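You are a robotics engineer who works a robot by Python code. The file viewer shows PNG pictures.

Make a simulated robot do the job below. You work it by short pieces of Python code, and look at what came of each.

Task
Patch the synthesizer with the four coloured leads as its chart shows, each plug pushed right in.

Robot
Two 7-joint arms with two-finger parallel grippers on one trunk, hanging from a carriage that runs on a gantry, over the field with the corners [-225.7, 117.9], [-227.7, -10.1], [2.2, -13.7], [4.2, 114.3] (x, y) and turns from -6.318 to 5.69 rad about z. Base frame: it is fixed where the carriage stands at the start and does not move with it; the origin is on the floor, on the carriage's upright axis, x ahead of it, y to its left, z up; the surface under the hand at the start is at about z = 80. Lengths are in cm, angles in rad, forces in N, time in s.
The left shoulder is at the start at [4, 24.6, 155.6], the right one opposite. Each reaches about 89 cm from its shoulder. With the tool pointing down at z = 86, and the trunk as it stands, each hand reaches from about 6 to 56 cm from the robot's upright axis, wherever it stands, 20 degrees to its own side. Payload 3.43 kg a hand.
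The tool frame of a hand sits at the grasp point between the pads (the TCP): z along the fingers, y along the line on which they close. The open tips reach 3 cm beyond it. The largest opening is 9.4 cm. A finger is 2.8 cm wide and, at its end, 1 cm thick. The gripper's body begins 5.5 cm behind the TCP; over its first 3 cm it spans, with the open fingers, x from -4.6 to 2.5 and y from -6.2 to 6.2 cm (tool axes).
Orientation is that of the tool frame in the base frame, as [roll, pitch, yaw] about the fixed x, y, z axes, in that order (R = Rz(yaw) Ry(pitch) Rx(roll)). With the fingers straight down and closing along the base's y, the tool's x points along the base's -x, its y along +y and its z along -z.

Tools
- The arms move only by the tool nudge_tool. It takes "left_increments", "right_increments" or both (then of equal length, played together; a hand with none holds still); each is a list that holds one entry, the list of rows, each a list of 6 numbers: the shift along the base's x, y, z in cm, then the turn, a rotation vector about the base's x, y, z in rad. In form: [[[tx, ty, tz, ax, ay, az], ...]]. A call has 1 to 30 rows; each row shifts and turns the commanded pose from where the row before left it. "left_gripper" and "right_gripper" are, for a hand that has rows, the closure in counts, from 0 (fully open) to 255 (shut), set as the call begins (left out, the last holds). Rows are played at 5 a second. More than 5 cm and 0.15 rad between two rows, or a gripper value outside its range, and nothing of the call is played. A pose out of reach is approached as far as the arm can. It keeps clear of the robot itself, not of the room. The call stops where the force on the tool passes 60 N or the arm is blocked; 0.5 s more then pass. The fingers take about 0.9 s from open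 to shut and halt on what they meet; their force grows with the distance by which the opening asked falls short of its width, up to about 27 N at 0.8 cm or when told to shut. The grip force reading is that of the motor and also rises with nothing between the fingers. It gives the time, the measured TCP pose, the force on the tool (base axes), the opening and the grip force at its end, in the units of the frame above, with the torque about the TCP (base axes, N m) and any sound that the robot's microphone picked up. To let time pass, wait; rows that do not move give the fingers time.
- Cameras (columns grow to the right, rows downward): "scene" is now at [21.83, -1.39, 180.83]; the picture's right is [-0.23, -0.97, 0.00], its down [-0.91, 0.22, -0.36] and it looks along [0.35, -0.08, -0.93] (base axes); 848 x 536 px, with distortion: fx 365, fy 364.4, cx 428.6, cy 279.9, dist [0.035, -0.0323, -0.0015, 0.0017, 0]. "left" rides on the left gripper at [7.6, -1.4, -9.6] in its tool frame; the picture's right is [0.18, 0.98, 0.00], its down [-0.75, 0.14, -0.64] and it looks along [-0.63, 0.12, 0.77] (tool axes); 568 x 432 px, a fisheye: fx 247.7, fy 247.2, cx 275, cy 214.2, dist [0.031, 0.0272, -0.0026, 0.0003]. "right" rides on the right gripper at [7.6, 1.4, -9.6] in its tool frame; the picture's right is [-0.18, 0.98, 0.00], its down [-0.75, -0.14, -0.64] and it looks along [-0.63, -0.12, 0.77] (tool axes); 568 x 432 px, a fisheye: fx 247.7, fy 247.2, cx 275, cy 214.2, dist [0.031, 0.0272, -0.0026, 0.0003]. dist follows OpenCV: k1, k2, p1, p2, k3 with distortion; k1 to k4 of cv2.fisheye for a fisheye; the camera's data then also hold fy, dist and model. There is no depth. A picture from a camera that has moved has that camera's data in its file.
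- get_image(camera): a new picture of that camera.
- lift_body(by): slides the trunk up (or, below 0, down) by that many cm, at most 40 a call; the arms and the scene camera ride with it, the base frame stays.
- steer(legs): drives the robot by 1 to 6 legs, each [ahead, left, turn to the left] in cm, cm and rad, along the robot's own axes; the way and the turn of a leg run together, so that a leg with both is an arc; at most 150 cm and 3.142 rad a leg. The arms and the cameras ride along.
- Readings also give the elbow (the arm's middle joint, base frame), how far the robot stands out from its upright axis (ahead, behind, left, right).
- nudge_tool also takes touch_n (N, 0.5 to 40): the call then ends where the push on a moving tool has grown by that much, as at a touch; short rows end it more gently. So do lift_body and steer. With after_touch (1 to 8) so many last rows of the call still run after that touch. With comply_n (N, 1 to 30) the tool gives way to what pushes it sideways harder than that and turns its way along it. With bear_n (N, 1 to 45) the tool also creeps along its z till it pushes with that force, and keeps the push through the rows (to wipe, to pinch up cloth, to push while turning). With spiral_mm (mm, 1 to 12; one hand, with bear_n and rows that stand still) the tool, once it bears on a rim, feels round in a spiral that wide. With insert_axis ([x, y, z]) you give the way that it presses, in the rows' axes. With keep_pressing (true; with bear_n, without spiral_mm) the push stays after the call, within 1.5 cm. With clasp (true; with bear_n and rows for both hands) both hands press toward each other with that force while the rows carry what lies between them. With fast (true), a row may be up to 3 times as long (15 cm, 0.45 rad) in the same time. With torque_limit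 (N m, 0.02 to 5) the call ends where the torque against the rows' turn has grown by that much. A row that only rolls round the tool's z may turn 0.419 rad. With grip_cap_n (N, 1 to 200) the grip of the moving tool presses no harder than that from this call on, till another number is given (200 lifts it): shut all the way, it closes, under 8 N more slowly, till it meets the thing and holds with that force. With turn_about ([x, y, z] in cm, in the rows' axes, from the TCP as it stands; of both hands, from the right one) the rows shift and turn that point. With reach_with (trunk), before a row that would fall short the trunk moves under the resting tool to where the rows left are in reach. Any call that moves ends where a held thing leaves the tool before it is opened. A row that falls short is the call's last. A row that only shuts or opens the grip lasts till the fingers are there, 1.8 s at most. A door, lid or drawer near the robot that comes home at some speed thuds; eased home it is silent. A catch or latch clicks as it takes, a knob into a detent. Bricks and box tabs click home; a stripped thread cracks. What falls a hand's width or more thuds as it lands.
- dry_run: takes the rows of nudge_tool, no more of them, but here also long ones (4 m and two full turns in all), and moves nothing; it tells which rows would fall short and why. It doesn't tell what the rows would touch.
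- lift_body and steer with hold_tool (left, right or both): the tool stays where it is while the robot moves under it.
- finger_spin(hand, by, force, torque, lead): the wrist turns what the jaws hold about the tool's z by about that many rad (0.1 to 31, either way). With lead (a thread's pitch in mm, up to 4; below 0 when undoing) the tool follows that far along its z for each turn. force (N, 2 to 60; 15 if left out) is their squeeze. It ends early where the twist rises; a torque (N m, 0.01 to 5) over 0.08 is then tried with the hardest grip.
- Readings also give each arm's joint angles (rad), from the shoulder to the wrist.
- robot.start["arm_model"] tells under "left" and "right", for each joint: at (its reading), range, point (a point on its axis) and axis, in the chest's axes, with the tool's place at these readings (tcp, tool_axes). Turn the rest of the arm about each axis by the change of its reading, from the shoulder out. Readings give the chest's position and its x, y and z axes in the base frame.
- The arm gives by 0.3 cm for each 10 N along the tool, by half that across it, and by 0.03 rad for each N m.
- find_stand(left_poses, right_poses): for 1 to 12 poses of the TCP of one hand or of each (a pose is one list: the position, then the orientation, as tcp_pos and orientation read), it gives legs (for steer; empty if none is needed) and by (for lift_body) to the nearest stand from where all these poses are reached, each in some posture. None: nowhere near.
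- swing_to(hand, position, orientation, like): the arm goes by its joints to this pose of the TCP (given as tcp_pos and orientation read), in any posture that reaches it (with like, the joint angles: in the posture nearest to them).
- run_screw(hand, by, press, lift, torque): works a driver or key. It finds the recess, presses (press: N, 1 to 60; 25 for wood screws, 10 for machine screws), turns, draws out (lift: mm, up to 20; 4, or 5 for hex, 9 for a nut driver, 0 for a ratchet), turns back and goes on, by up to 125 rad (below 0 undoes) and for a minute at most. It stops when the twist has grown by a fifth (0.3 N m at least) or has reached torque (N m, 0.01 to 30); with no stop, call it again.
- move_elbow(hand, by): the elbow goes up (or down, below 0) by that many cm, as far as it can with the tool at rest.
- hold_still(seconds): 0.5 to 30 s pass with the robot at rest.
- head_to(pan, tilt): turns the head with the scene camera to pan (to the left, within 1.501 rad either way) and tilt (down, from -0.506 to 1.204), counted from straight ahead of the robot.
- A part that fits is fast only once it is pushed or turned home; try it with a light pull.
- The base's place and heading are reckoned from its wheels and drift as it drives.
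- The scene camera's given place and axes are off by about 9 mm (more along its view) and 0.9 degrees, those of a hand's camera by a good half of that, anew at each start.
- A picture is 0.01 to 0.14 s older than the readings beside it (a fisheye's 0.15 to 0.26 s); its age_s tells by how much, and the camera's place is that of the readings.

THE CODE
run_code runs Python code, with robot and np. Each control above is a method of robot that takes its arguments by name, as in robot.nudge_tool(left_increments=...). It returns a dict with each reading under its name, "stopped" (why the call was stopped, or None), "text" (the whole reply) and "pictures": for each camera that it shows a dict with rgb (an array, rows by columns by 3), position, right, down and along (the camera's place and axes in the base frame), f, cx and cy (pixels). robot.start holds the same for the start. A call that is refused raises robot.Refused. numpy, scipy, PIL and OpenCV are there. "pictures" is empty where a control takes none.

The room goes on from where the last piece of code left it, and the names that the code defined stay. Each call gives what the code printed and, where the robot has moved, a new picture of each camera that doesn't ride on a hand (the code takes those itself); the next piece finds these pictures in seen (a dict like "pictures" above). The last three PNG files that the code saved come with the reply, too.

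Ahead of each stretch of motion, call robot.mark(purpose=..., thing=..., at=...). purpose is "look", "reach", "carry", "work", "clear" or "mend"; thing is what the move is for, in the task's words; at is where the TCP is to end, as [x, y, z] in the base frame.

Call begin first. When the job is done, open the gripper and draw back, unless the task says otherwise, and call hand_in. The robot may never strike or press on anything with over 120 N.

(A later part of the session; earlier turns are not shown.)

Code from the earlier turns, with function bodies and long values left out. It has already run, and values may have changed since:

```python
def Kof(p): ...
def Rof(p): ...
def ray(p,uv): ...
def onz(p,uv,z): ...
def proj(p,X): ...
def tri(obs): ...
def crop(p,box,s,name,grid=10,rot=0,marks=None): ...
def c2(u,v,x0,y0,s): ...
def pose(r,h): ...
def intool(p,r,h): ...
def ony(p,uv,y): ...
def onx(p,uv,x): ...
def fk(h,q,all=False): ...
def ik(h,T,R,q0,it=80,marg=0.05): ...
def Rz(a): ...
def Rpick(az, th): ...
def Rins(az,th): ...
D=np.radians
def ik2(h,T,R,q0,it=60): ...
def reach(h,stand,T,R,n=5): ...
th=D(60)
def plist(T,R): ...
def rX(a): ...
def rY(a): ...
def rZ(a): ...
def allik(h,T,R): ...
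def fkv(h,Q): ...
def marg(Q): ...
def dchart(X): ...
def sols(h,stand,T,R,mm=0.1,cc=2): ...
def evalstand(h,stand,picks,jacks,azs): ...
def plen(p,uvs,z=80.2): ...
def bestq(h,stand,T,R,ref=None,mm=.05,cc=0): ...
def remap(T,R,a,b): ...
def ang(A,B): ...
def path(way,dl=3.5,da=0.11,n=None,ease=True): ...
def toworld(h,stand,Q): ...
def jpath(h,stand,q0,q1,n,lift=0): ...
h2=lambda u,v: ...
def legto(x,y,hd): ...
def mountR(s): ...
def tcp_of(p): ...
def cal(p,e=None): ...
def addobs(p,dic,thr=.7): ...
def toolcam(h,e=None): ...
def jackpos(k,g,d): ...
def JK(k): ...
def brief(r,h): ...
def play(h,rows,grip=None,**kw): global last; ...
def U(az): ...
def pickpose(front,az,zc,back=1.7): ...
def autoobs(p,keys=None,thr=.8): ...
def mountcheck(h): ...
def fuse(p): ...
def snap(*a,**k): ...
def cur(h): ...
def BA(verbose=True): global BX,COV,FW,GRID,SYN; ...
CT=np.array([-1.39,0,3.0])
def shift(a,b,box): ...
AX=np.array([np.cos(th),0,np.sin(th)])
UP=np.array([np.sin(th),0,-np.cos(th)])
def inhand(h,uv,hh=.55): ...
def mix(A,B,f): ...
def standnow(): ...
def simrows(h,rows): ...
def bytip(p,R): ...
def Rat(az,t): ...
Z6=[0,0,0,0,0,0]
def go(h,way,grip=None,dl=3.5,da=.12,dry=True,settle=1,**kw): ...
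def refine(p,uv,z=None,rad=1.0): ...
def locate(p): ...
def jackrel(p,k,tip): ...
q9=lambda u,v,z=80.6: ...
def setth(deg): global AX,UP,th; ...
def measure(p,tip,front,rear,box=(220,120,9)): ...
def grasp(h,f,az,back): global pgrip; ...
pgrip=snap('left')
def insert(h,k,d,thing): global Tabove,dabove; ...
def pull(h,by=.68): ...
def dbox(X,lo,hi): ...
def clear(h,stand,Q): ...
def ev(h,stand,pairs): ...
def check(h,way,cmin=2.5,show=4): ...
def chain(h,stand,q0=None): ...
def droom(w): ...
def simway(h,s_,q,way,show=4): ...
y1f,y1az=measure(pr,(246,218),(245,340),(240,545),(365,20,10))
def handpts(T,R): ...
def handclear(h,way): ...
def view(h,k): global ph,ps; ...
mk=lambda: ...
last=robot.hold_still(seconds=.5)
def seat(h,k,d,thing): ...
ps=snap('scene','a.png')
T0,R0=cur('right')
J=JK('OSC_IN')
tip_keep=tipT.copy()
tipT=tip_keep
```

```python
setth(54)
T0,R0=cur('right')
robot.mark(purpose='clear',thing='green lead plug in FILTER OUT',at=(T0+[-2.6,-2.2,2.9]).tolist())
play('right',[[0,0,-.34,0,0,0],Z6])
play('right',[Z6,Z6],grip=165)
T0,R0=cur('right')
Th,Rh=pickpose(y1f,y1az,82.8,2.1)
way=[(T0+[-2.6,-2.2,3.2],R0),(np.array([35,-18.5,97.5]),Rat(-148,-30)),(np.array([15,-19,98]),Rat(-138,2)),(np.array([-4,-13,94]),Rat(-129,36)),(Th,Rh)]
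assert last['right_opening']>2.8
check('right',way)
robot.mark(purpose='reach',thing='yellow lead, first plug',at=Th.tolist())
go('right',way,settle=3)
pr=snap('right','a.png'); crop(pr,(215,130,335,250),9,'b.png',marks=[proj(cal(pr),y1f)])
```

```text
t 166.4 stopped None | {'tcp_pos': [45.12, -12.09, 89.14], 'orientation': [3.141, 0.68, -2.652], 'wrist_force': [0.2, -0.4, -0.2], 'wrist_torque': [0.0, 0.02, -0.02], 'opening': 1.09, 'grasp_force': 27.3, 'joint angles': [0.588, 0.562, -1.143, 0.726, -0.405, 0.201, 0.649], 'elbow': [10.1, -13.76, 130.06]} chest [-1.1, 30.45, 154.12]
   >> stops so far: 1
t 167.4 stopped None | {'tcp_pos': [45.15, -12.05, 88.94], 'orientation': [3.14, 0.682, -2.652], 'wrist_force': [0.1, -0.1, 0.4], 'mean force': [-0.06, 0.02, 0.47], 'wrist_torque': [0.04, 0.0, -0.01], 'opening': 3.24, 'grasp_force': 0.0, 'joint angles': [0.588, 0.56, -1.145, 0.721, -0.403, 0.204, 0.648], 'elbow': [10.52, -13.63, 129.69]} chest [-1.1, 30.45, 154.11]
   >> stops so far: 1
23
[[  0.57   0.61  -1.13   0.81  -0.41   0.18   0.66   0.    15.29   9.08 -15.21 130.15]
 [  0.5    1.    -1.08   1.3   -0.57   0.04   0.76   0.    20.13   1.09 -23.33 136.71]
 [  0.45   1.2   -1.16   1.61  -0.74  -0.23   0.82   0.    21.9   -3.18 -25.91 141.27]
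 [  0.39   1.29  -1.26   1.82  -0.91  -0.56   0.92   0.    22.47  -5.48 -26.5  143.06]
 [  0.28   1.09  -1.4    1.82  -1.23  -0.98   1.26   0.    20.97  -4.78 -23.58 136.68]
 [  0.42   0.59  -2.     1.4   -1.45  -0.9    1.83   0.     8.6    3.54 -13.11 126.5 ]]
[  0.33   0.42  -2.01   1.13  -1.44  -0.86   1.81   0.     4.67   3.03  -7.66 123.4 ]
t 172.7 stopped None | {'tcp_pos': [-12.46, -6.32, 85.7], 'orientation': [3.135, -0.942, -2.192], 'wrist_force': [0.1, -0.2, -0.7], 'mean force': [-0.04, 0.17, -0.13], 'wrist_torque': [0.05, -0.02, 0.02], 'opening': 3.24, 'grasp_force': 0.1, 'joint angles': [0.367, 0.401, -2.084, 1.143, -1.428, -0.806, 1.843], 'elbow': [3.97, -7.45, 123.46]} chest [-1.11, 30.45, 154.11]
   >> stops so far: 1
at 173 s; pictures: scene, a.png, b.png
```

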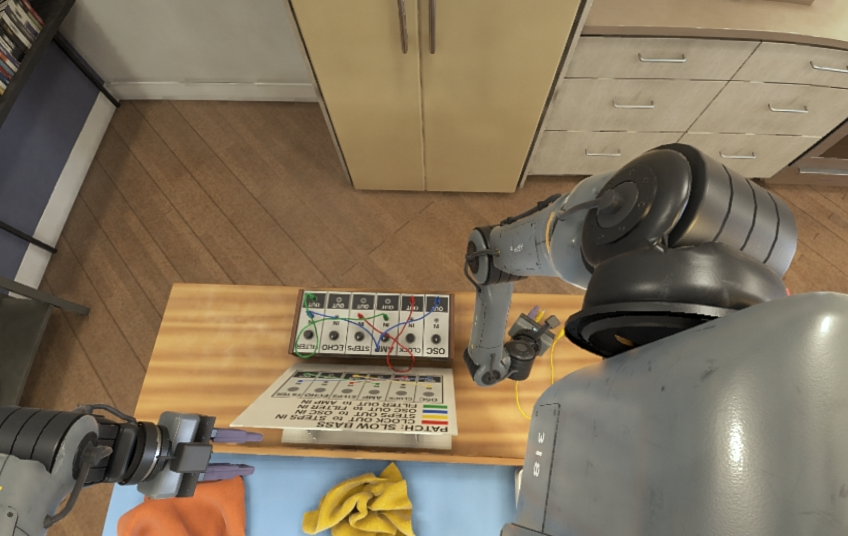

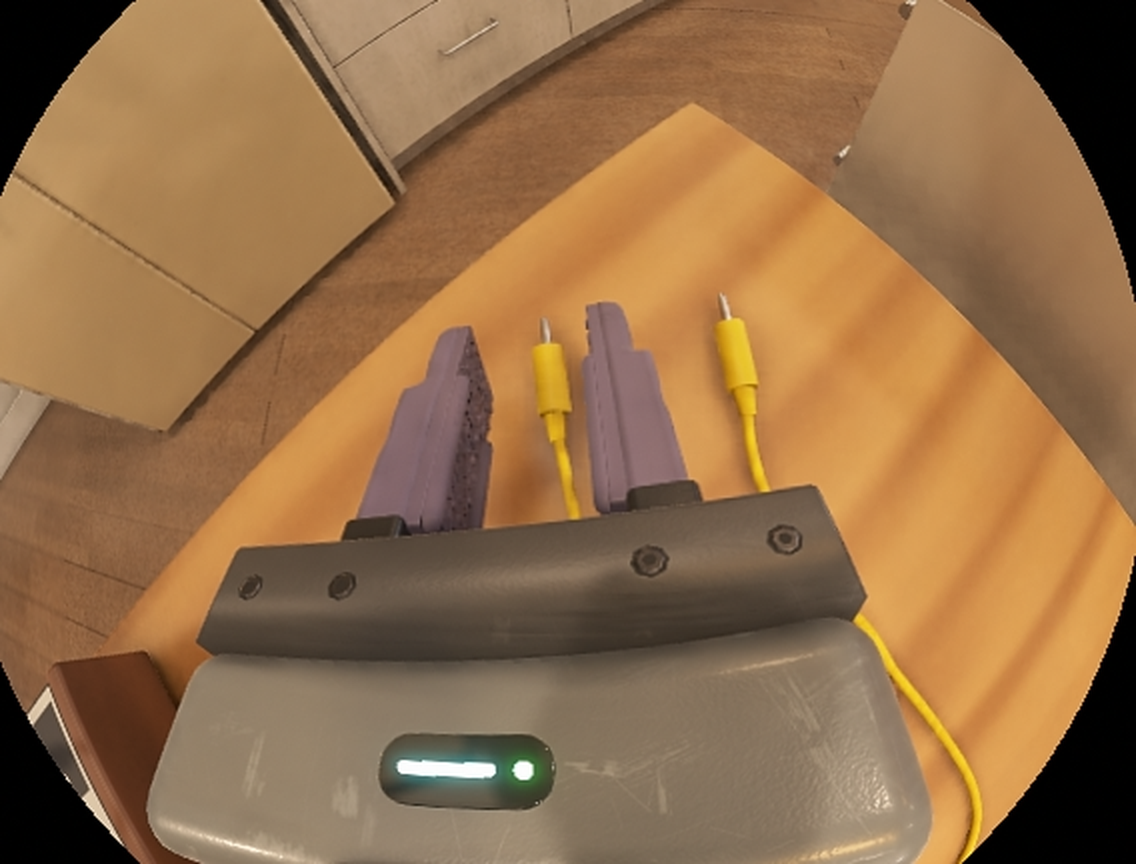

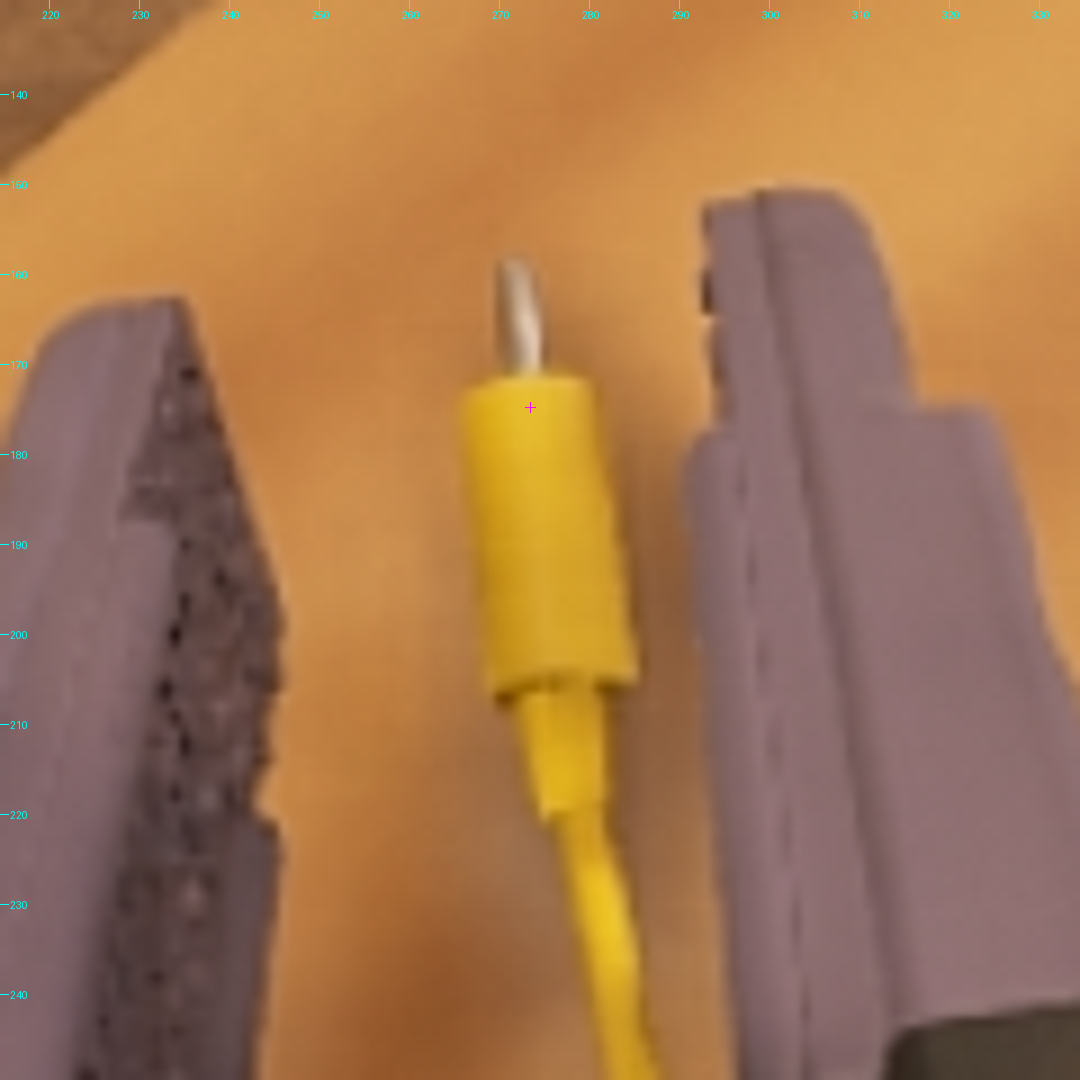

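```python
f,az=measure(pr,(516,260),(526,390),(564,690),(215,130,9))
print('y2',measure(pr,(722,294),(729,323),(743,386),(0,0,2)))
Tg,Rg=pickpose(f,az,80,2.1)
check('right',[(Tg,Rg)])
assert np.linalg.norm(f-y1f)<.6
robot.mark(purpose='reach',thing='yellow lead, first plug',at=Tg.tolist())
grasp('right',f,az,2.1); crop(pgrip,(210,110,330,230),9,'b.png')
```

```text
front [-14.846  -9.721  80.61 ] az -126.2 barrel 2.68 pin 1.24
front [-20.514  -5.512  80.61 ] az -126.8 barrel 2.56 pin 1.27
y2 (array([-20.514,  -5.512,  80.61 ]), np.float64(-2.212832538861682))
1
[[  0.33   0.35  -2.1    0.98  -1.31  -0.77   1.72   0.     4.05   3.55  -5.34 122.61]]
[  0.33   0.35  -2.1    0.98  -1.31  -0.77   1.72   0.     4.05   3.55  -5.34 122.61]
t 175.1 stopped stopped in row 9 (right hand): the force on the tool changed by as much as was asked; the commanded pose now lies on the row's line, as far along as the tool got | {'tcp_pos': [-12.58, -6.74, 82.87], 'orientation': [-3.136, -0.937, -2.211], 'wrist_force': [-1.2, 0.3, 1.0], 'wrist_torque': [0.01, 0.03, 0.0], 'opening': 3.24, 'grasp_force': 0.1, 'joint angles': [0.333, 0.356, -2.094, 0.993, -1.304, -0.777, 1.717], 'elbow': [3.53, -5.19, 122.44]} chest [-1.1, 30.45, 154.1]
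   >> stops so far: 1
   >> stopped in row 9 (right hand): the force on the tool changed by as much as was asked; the commanded pose now lies on the row's line, as far along as the tool got
corner [-13.576  -8.119  80.01 ]
t 175.8 stopped None | {'tcp_pos': [-12.57, -6.75, 82.88], 'orientation': [-3.136, -0.937, -2.211], 'wrist_force': [0.2, 0.0, 0.5], 'mean force': [0.05, -0.1, 0.19], 'wrist_torque': [-0.03, 0.02, -0.01], 'opening': 1.04, 'grasp_force': 26.8, 'joint angles': [0.333, 0.356, -2.094, 0.993, -1.304, -0.777, 1.717], 'elbow': [3.53, -5.19, 122.44]} chest [-1.1, 30.45, 154.11]
   >> stops so far: 1
corner [-13.566  -8.125  80.015] tilt 53.749972377089975
at 176 s; pictures: scene, b.png
```

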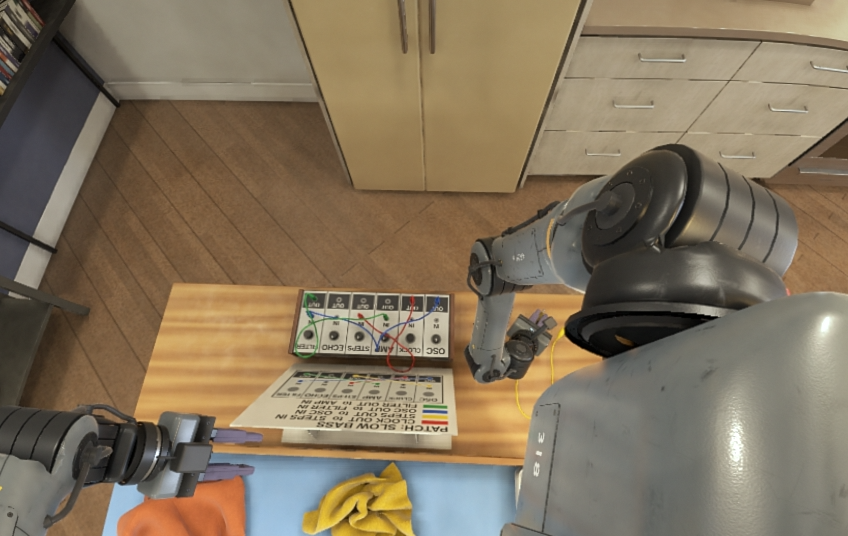

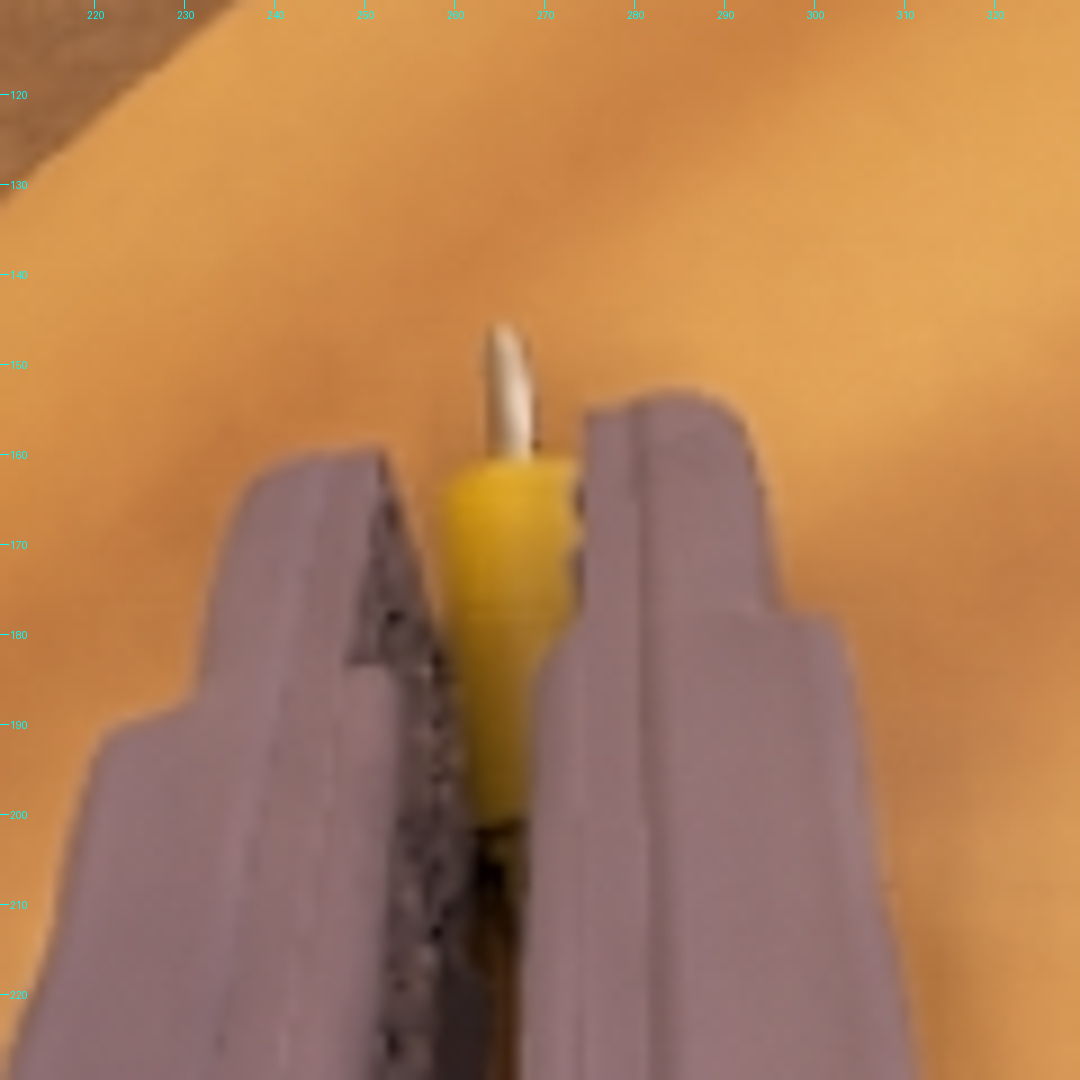

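```python
tipT=inhand('right',c2(503,324,210,110,9),.54); print(tipT,(tipT-CT)@AX)
assert 3.1<(tipT-CT)@AX<3.8
Tg,Rg=cur('right'); J=JK('OSC_IN'); a=-176
w2=[(Tg+[0.6,0,4],Rg),bytip([-4,-7.5,89],Rat((-126*.6+a*.4),15)),bytip([10,-6,90.5],Rat(a+4,54-84)),bytip(J+[-.2,0,3.3],Rins(D(a),th)),bytip(J+[0,0,1.0],Rins(D(a),th))]
check('right',w2); print(handclear('right',w2).min(0))
robot.mark(purpose='carry',thing='yellow lead plug to OSC IN',at=w2[-1][0].tolist())
go('right',w2,settle=3); view('right','OSC_IN')
```

```text
[ 1.027 -0.04   5.408] 3.3683058875100746
21
[[  0.35   0.39  -2.08   1.08  -1.36  -0.8    1.78   0.     4.45   3.79  -6.79 123.2 ]
 [  0.57   0.71  -2.09   1.68  -1.29  -0.87   1.9    0.    12.35   4.95 -17.19 130.19]
 [  0.72   1.06  -2.09   1.96  -0.75  -0.82   1.5    0.    20.74   0.93 -24.54 138.87]
 [  0.69   1.27  -2.16   2.04  -0.07  -0.72   1.12   0.    22.4   -4.35 -26.64 143.28]
 [  0.57   1.27  -2.19   1.99   0.5   -0.51   1.01   0.    22.44  -5.83 -26.35 142.72]
 [  0.48   1.07  -2.14   1.74   0.74  -0.44   1.13   0.    20.8   -3.15 -23.64 136.71]]
[  0.48   1.07  -2.14   1.74   0.74  -0.44   1.13   0.    20.8   -3.15 -23.64 136.71]
[ 5.558 10.028]
t 180.5 stopped None | {'tcp_pos': [12.23, -5.69, 91.66], 'orientation': [-3.138, 0.623, -3.07], 'wrist_force': [0.4, 0.7, 0.5], 'mean force': [-0.3, -0.27, -0.37], 'wrist_torque': [-0.01, -0.01, -0.02], 'opening': 1.01, 'grasp_force': 27.0, 'joint angles': [0.466, 1.073, -2.115, 1.749, 0.728, -0.449, 1.121], 'elbow': [-3.3, -23.4, 136.89]} chest [-1.1, 30.45, 154.09]
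   >> stops so far: 1
by readings [-0.022 -0.071 -1.158]
at 181 s; pictures: scene, a.png, b.png, c.png
```

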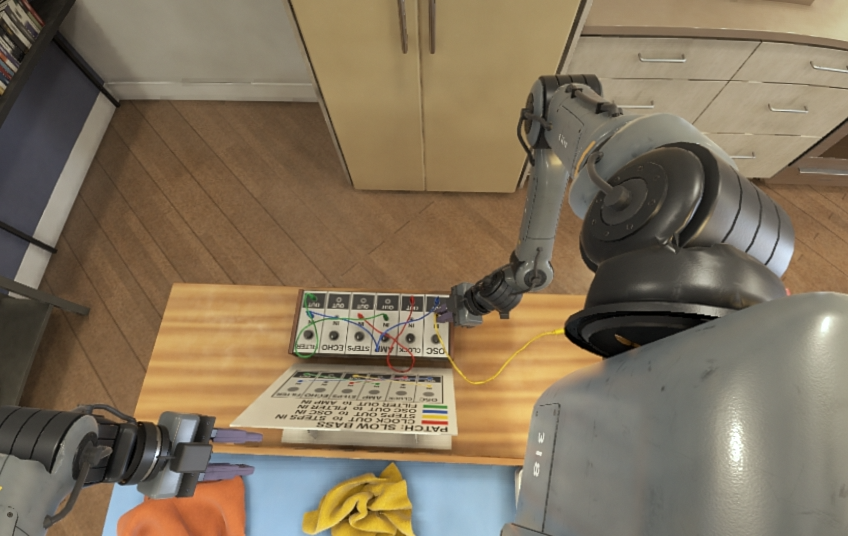

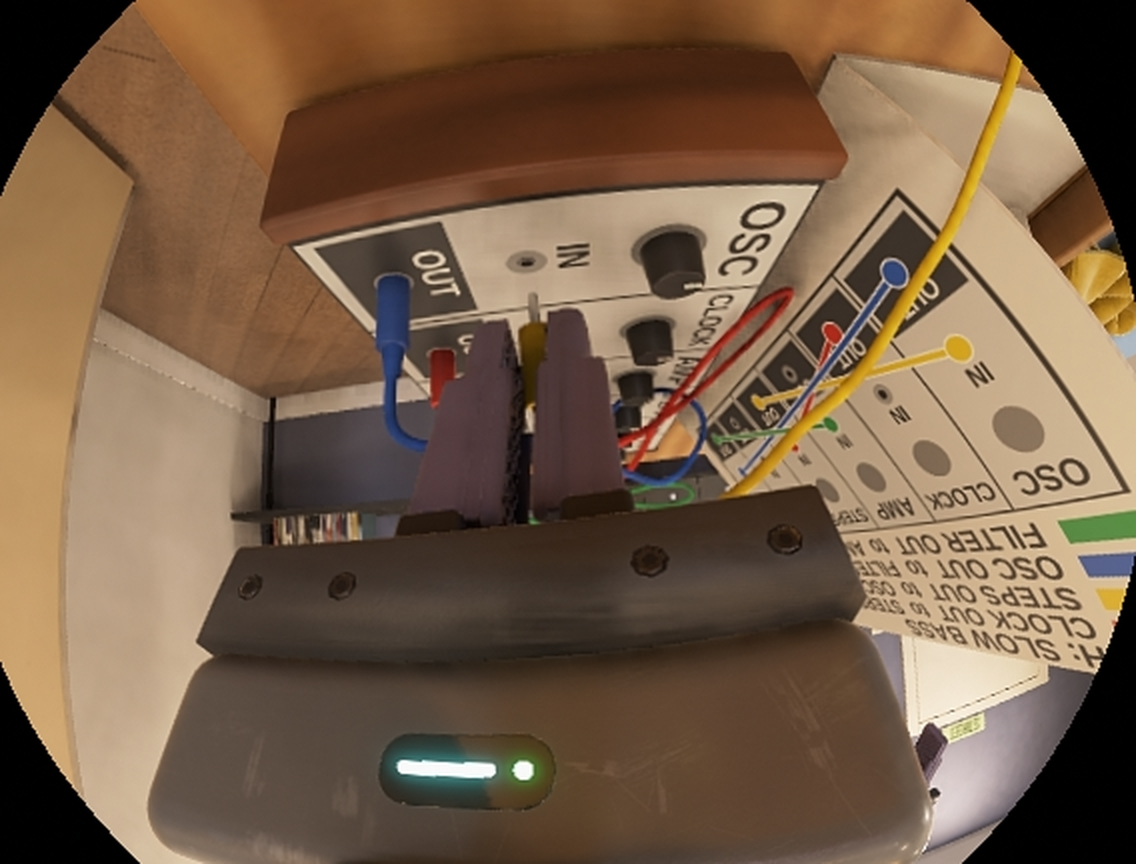

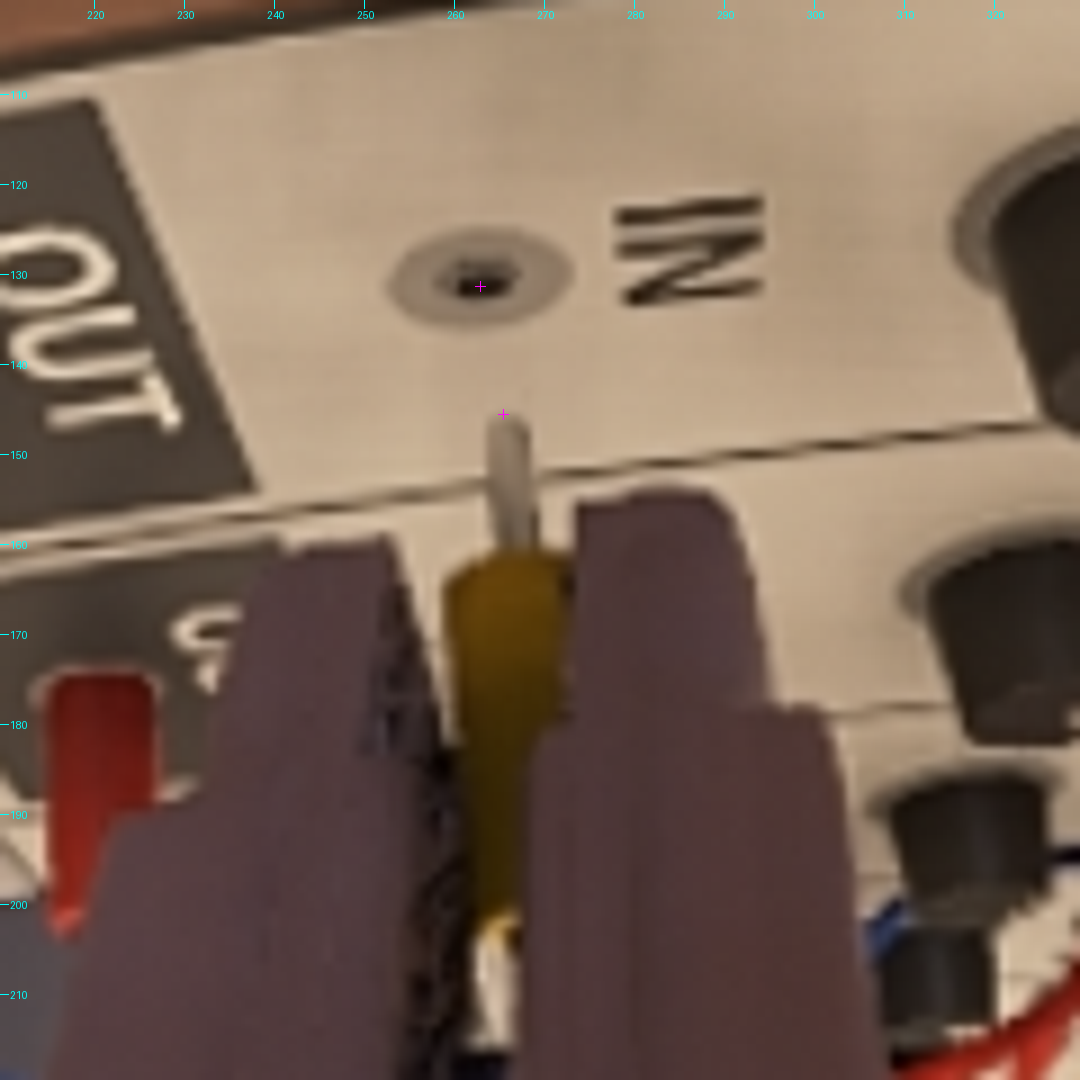

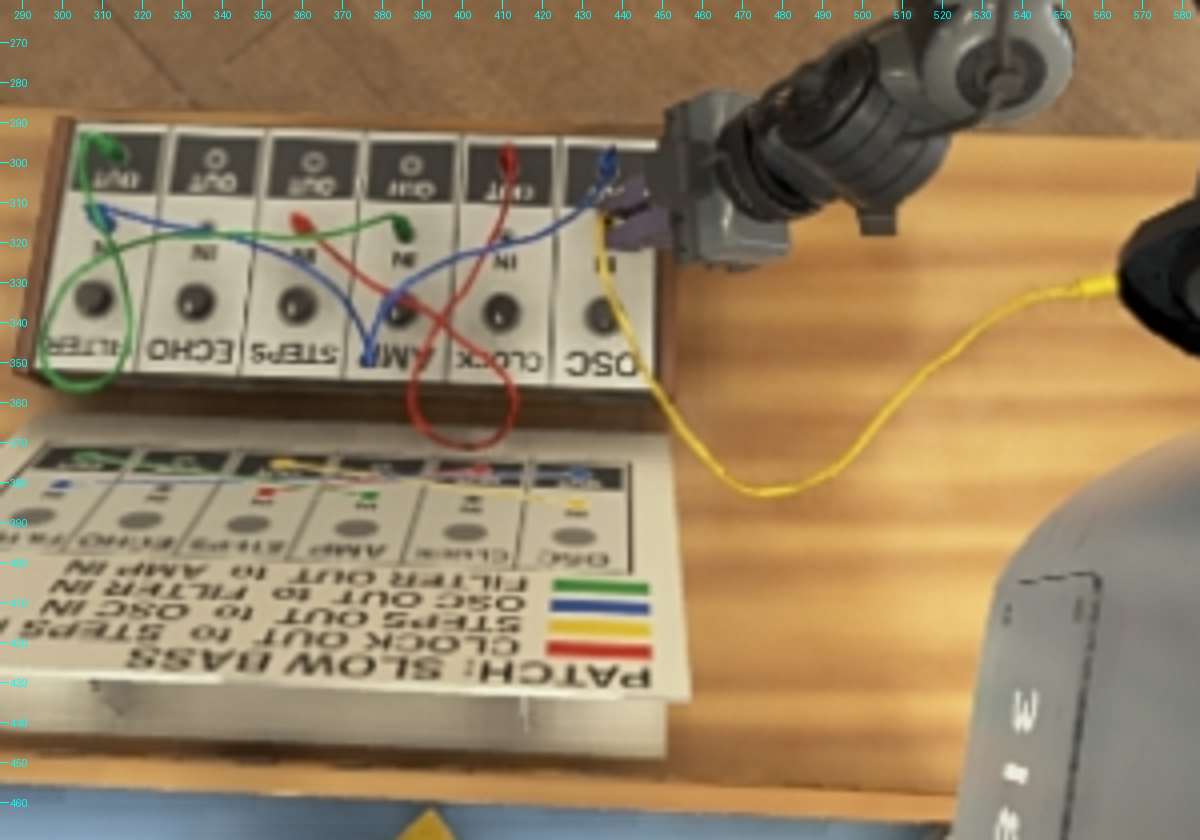

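```python
autoobs(ph,['OSC_IN'])
tipT=inhand('right',c2(505,415,210,100,9),.54)
d=jackrel(ph,'OSC_IN',tipT); print(d)
assert np.hypot(d[0],d[1])<.3
seat('right','OSC_IN',d,'yellow lead plug into OSC IN')
p2=snap('right','a.png'); crop(p2,(210,100,330,220),9,'b.png'); ps=snap('scene'); crop(ps,(420,280,590,400),7,'c.png')
```

```text
69 OSC_IN [262.8 130.6] [-0.  -0.7] 0.96  | 
locate [-0.051  0.008 -0.019 -0.     0.    -0.   ] rms 0.0 1
[-0.072 -0.077 -1.19 ]
t 184.5 stopped stopped in row 17 (right hand): the force on the tool changed by as much as was asked; the commanded pose now lies on the row's line, as far along as the tool got | {'tcp_pos': [12.0, -5.82, 89.0], 'orientation': [-3.14, 0.639, -3.073], 'wrist_force': [0.5, -0.6, -0.3], 'mean force': [-1.17, 1.72, 20.21], 'wrist_torque': [-0.05, -0.02, -0.08], 'opening': 1.05, 'grasp_force': 27.2, 'joint angles': [0.412, 1.004, -2.091, 1.623, 0.75, -0.408, 1.161], 'elbow': [-3.03, -22.43, 134.47]} chest [-1.09, 30.43, 154.07]
   >> heard: snap
   >> stops so far: 1
   >> stopped in row 17 (right hand): the force on the tool changed by as much as was asked; the commanded pose now lies on the row's line, as far along as the tool got
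depth [0.031 0.042 1.52 ]
t 185.5 stopped None | {'tcp_pos': [12.01, -5.83, 89.01], 'orientation': [3.141, 0.641, -3.075], 'wrist_force': [2.7, 0.2, -5.0], 'mean force': [1.99, -0.6, -4.19], 'wrist_torque': [-0.03, 0.07, 0.01], 'opening': 1.05, 'grasp_force': 26.7, 'joint angles': [0.414, 1.005, -2.089, 1.623, 0.747, -0.407, 1.162], 'elbow': [-3.03, -22.43, 134.47]} chest [-1.09, 30.45, 154.09]
   >> stops so far: 1
moved [ 0.009 -0.005  0.005]
at 186 s; pictures: scene, a.png, b.png, c.png
```

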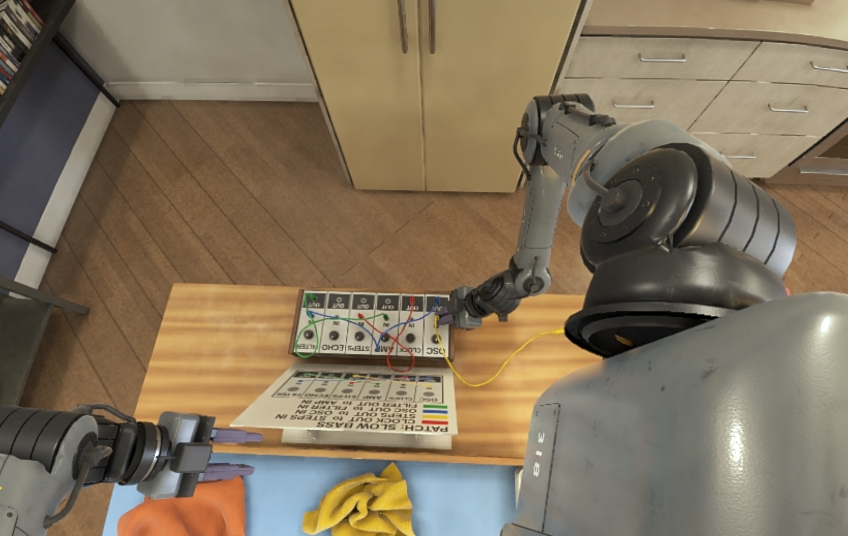

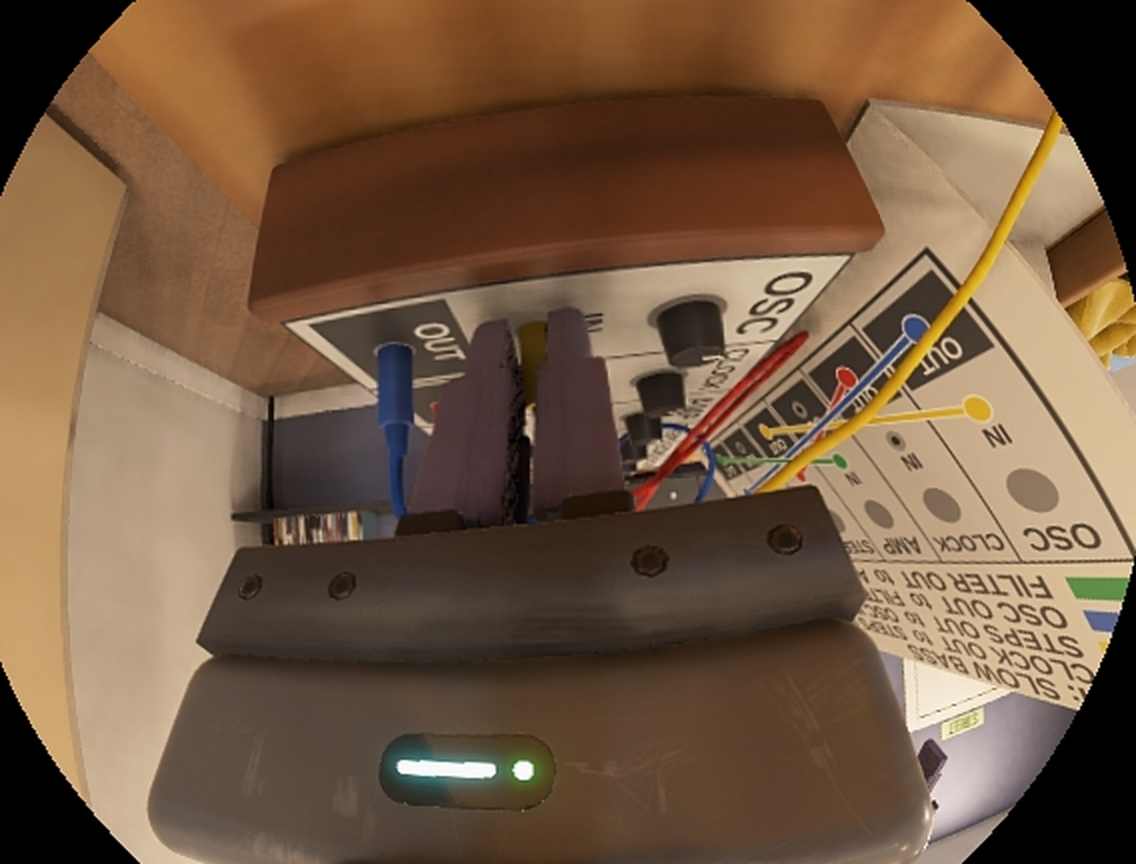

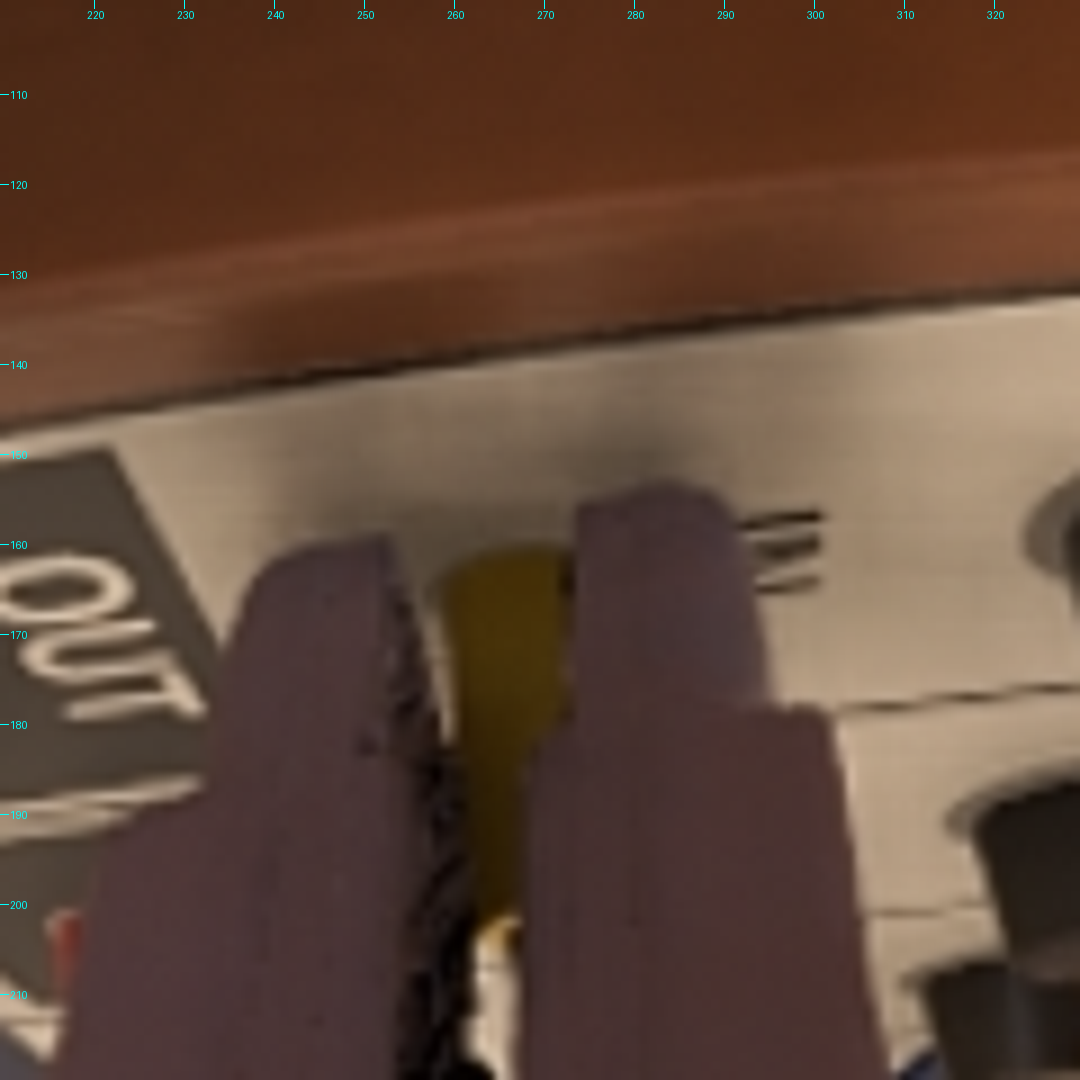

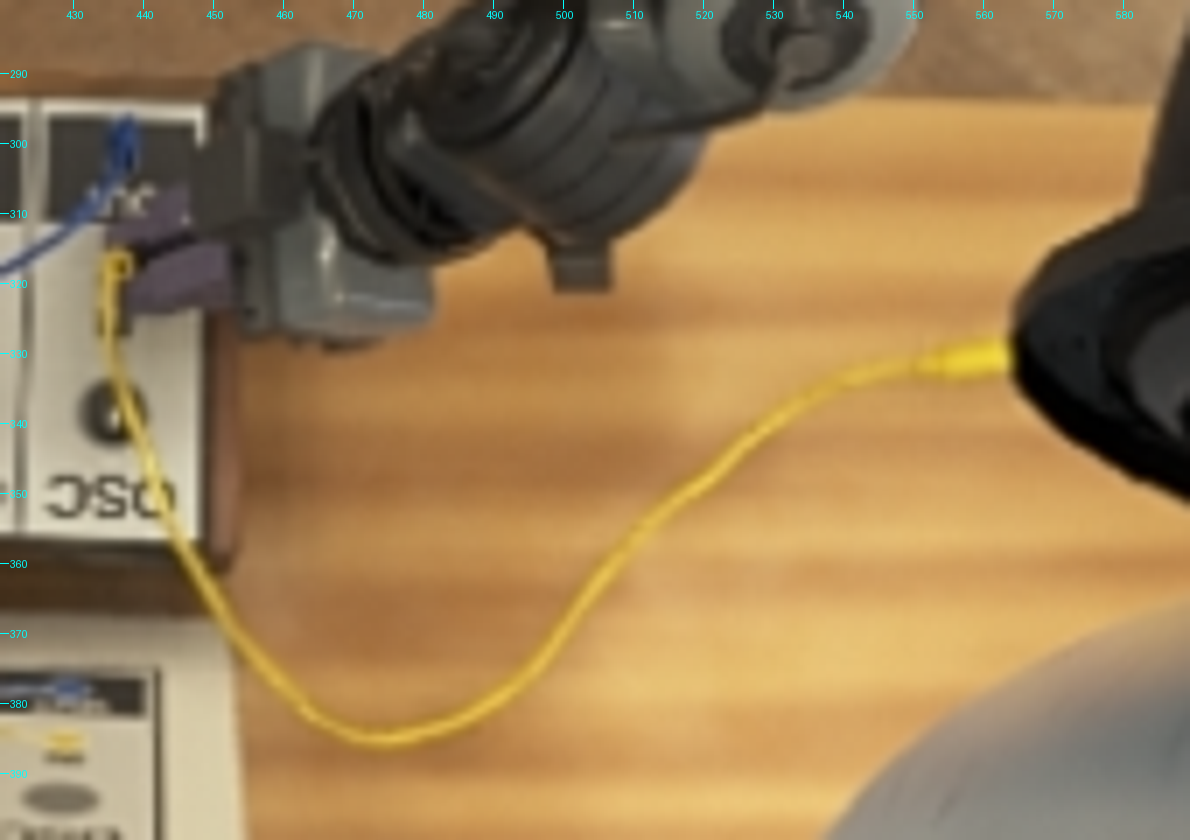

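```python
imgs=[snap('scene')['rgb'].astype(float) for _ in range(4)]
crop(np.mean(imgs,0).astype(np.uint8),(535,315,575,345),24,'b.png',grid=5)
c=cal(ps)
for u in [(900,366),(940,362),(1010,355)]: print(onz(c,c2(*u,420,280,7),80.6))
```

```text
[-16.037  -3.983  80.6  ]
[-17.581  -4.169  80.6  ]
[-20.283  -4.495  80.6  ]
at 186 s; pictures: b.png
```

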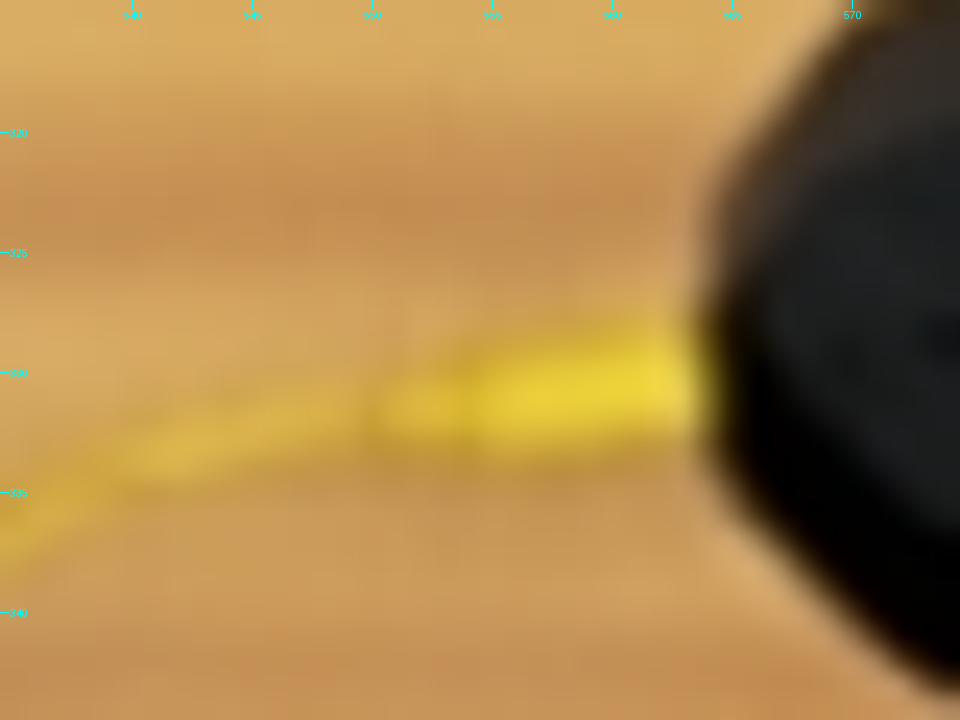

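```python
e=onz(c,c2(470,408,535,315,24),80.6); f_=onz(c,c2(700,378,535,315,24),80.6)
y2az=np.arctan2(*(f_-e)[1::-1]); y2f=e+2.65*U(y2az)+[-.08,-.12,0]; print(y2f,np.degrees(y2az))
T0,R0=cur('right'); J=JK('STEPS_OUT'); tip_keep=tipT.copy()
for thd,a in ((54,-115),(54,-130),(57,-125)):
    setth(thd); tipT=CT+3.4*AX+.54*UP
    Th,Rh=pickpose(y2f,y2az,82.8,2.1); Tg,Rg=pickpose(y2f,y2az,80,2.1)
    way=[(T0+[-3.2,-.2,3],R0),(np.array([-3,-5.8,93]),Rat(-175,0)),(np.array([-12.5,-4.8,90]),Rat(-173,35)),(Th,Rh)]
    w2=[(Tg+[0.8,0,4],Rg),bytip([-9,-8,91],Rat(-171*.7+a*.3,22)),bytip([9,-13,98.5],Rat(-171*.35+a*.65,-8)),bytip([26,-13.5,97.5],Rat(a-5,thd-83)),bytip(J+[-.2,-.2,4.5],Rins(D(a),th)),bytip(J+[0,0,-1.5],Rins(D(a),th))]
    r1=path([cur('right')]+way+[(Tg,Rg)]); r2=path([(Tg,Rg)]+w2)
    s=simrows('right',np.r_[r1,r2]); print(thd,a,len(r1),len(r2)); print(s[:len(r1):4].round(2),s[len(r1)-1::4].round(2),s[-1].round(2),sep='\n'); print(handclear('right',way+[(Tg,Rg)]+w2).min(0))
tipT=tip_keep; setth(54)
```

```text
[-20.353  -4.608  80.6  ] -171.39328883036112
54 -115 19 26
[[  0.41   1.04  -2.1    1.67   0.77  -0.41   1.13   0.    20.53  -3.76 -22.92 135.55]
 [  0.47   1.21  -2.15   1.91   0.5   -0.56   1.15   0.    22.02  -5.77 -25.5  140.53]
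 [  0.57   1.23  -2.1    1.98  -0.17  -0.7    1.51   0.    22.16  -4.81 -26.03 141.66]
 [  0.56   1.01  -2.05   1.79  -0.79  -0.59   1.95   0.    20.25  -0.4  -23.18 136.16]
 [  0.45   0.65  -2.05   1.3   -1.11  -0.27   2.04   0.    10.74   3.12 -14.96 127.72]]
[[  0.39   0.52  -2.06   1.05  -1.09  -0.17   1.95   0.     7.01   3.44 -11.02 125.15]
 [  0.55   0.79  -2.07   1.6   -1.11  -0.45   2.06   0.    15.82   3.3  -18.77 131.24]
 [  0.71   1.06  -2.11   1.97  -0.89  -0.76   1.78   0.    20.78   0.7  -24.56 138.82]
 [  0.92   1.45  -2.1    2.18  -0.6   -0.65   1.12   0.    23.28  -6.98 -27.79 148.79]
 [  1.05   1.52  -1.99   2.05  -0.53  -0.24   0.77   0.    23.46  -8.   -27.9  150.65]
 [  1.09   1.27  -1.93   1.67  -0.47   0.22   0.61   0.    22.39  -0.36 -27.61 147.22]
 [  0.92   0.87  -1.92   1.11  -0.31   0.51   0.58   0.    18.75   9.02 -22.21 138.72]]
[  0.84   0.75  -1.92   0.91  -0.25   0.59   0.57   0.    17.27  10.39 -19.4  135.41]
[4.763 8.62 ]
54 -130 19 25
[[  0.41   1.04  -2.1    1.67   0.77  -0.41   1.13   0.    20.53  -3.76 -22.92 135.55]
 [  0.47   1.21  -2.15   1.91   0.5   -0.56   1.15   0.    22.02  -5.77 -25.5  140.53]
 [  0.57   1.23  -2.1    1.98  -0.17  -0.7    1.51   0.    22.16  -4.81 -26.03 141.66]
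 [  0.56   1.01  -2.05   1.79  -0.79  -0.59   1.95   0.    20.25  -0.4  -23.18 136.16]
 [  0.45   0.65  -2.05   1.3   -1.11  -0.27   2.04   0.    10.74   3.12 -14.96 127.72]]
[[  0.39   0.52  -2.06   1.05  -1.09  -0.17   1.95   0.     7.01   3.44 -11.02 125.15]
 [  0.55   0.8   -2.06   1.61  -1.1   -0.45   2.07   0.    16.33   3.08 -19.14 131.58]
 [  0.72   1.11  -2.09   1.99  -0.85  -0.73   1.77   0.    21.23  -0.32 -25.24 139.99]
 [  0.91   1.5   -2.04   2.19  -0.59  -0.59   1.17   0.    23.42  -8.21 -27.78 149.87]
 [  1.01   1.49  -1.95   2.02  -0.45  -0.21   0.91   0.    23.4   -7.36 -27.94 150.19]
 [  1.01   1.24  -1.9    1.66  -0.31   0.13   0.83   0.    22.17   0.11 -27.27 145.92]
 [  0.82   0.88  -1.9    1.15  -0.11   0.36   0.82   0.    18.78   7.25 -21.98 137.1 ]]
[  0.79   0.84  -1.9    1.08  -0.09   0.38   0.82   0.    18.3    7.68 -21.08 135.97]
[4.637 8.543]
57 -125 20 26
[[  0.41   1.04  -2.1    1.67   0.77  -0.41   1.13   0.    20.52  -3.74 -22.91 135.53]
 [  0.47   1.21  -2.15   1.91   0.51  -0.55   1.15   0.    21.99  -5.76 -25.45 140.42]
 [  0.57   1.24  -2.11   1.98  -0.13  -0.69   1.49   0.    22.2   -4.97 -26.07 141.78]
 [  0.57   1.04  -2.05   1.82  -0.75  -0.61   1.92   0.    20.49  -0.83 -23.57 136.73]
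 [  0.48   0.72  -2.04   1.41  -1.09  -0.32   2.06   0.    12.63   2.92 -16.72 129.14]]
[[  0.39   0.47  -2.07   0.96  -1.14  -0.12   1.93   0.     5.73   3.87  -9.43 124.39]
 [  0.54   0.76  -2.05   1.55  -1.15  -0.4    2.08   0.    15.09   3.68 -18.13 130.69]
 [  0.7    1.06  -2.09   1.95  -0.92  -0.72   1.84   0.    20.71   0.67 -24.41 138.52]
 [  0.89   1.45  -2.07   2.18  -0.61  -0.65   1.21   0.    23.28  -7.07 -27.76 148.68]
 [  1.01   1.53  -1.96   2.08  -0.51  -0.29   0.89   0.    23.47  -8.29 -27.87 150.72]
 [  1.06   1.31  -1.9    1.75  -0.44   0.07   0.77   0.    22.58  -1.44 -27.73 147.45]
 [  0.91   0.93  -1.9    1.24  -0.26   0.32   0.73   0.    19.38   7.36 -23.22 139.38]]
[  0.83   0.82  -1.9    1.06  -0.2    0.39   0.73   0.    18.12   8.72 -20.88 136.33]
[4.099 7.292]
at 186 s; pictures: none, as the robot has not moved
```

```python
setth(55)
T0,R0=cur('right')
robot.mark(purpose='clear',thing='yellow lead plug in OSC IN',at=(T0+[-3.2,-.2,2.8]).tolist())
play('right',[[0,0,-.17,0,0,0],Z6,Z6],grip=165)
assert last['right_opening']>2.8
T0,R0=cur('right')
Th,Rh=pickpose(y2f,y2az,82.8,2.1)
way=[(T0+[-3.2,-.2,3],R0),(np.array([-3,-5.8,93]),Rat(-175,0)),(np.array([-12.5,-4.8,90]),Rat(-173,35)),(Th,Rh)]
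check('right',way)
robot.mark(purpose='reach',thing='yellow lead, second plug',at=Th.tolist())
go('right',way,settle=3)
pr=snap('right','a.png'); crop(pr,(215,130,335,250),9,'b.png',marks=[proj(cal(pr),y2f)])
```

```text
t 186.5 stopped None | {'tcp_pos': [11.9, -5.75, 88.87], 'orientation': [3.139, 0.641, -3.075], 'wrist_force': [0.2, -0.3, 0.3], 'mean force': [0.5, 0.06, 0.86], 'wrist_torque': [0.01, -0.03, 0.0], 'opening': 3.33, 'grasp_force': 0.1, 'joint angles': [0.41, 1.002, -2.089, 1.618, 0.749, -0.407, 1.162], 'elbow': [-2.96, -22.12, 134.68]} chest [-1.1, 30.45, 154.09]
   >> stops so far: 1
19
[[  0.41   1.03  -2.1    1.67   0.77  -0.41   1.13   0.    20.49  -3.77 -22.86 135.45]
 [  0.46   1.21  -2.15   1.91   0.52  -0.55   1.14   0.    21.98  -5.78 -25.42 140.35]
 [  0.56   1.24  -2.11   1.98  -0.12  -0.69   1.48   0.    22.21  -5.04 -26.08 141.82]
 [  0.57   1.05  -2.05   1.83  -0.73  -0.62   1.91   0.    20.58  -0.99 -23.74 136.99]
 [  0.48   0.72  -2.04   1.41  -1.08  -0.33   2.05   0.    12.73   2.91 -16.89 129.3 ]]
[  0.43   0.59  -2.05   1.2   -1.15  -0.21   2.02   0.     8.95   3.59 -13.21 126.56]
t 190.6 stopped None | {'tcp_pos': [-16.72, -4.09, 85.67], 'orientation': [-3.135, -0.964, -2.994], 'wrist_force': [0.0, 0.2, 0.0], 'mean force': [-0.12, -0.32, -0.22], 'wrist_torque': [0.02, 0.0, 0.01], 'opening': 3.33, 'grasp_force': 0.1, 'joint angles': [0.429, 0.588, -2.049, 1.189, -1.15, -0.213, 2.016], 'elbow': [3.8, -12.86, 126.65]} chest [-1.14, 30.58, 154.2]
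   >> stops so far: 1
at 191 s; pictures: scene, a.png, b.png
```

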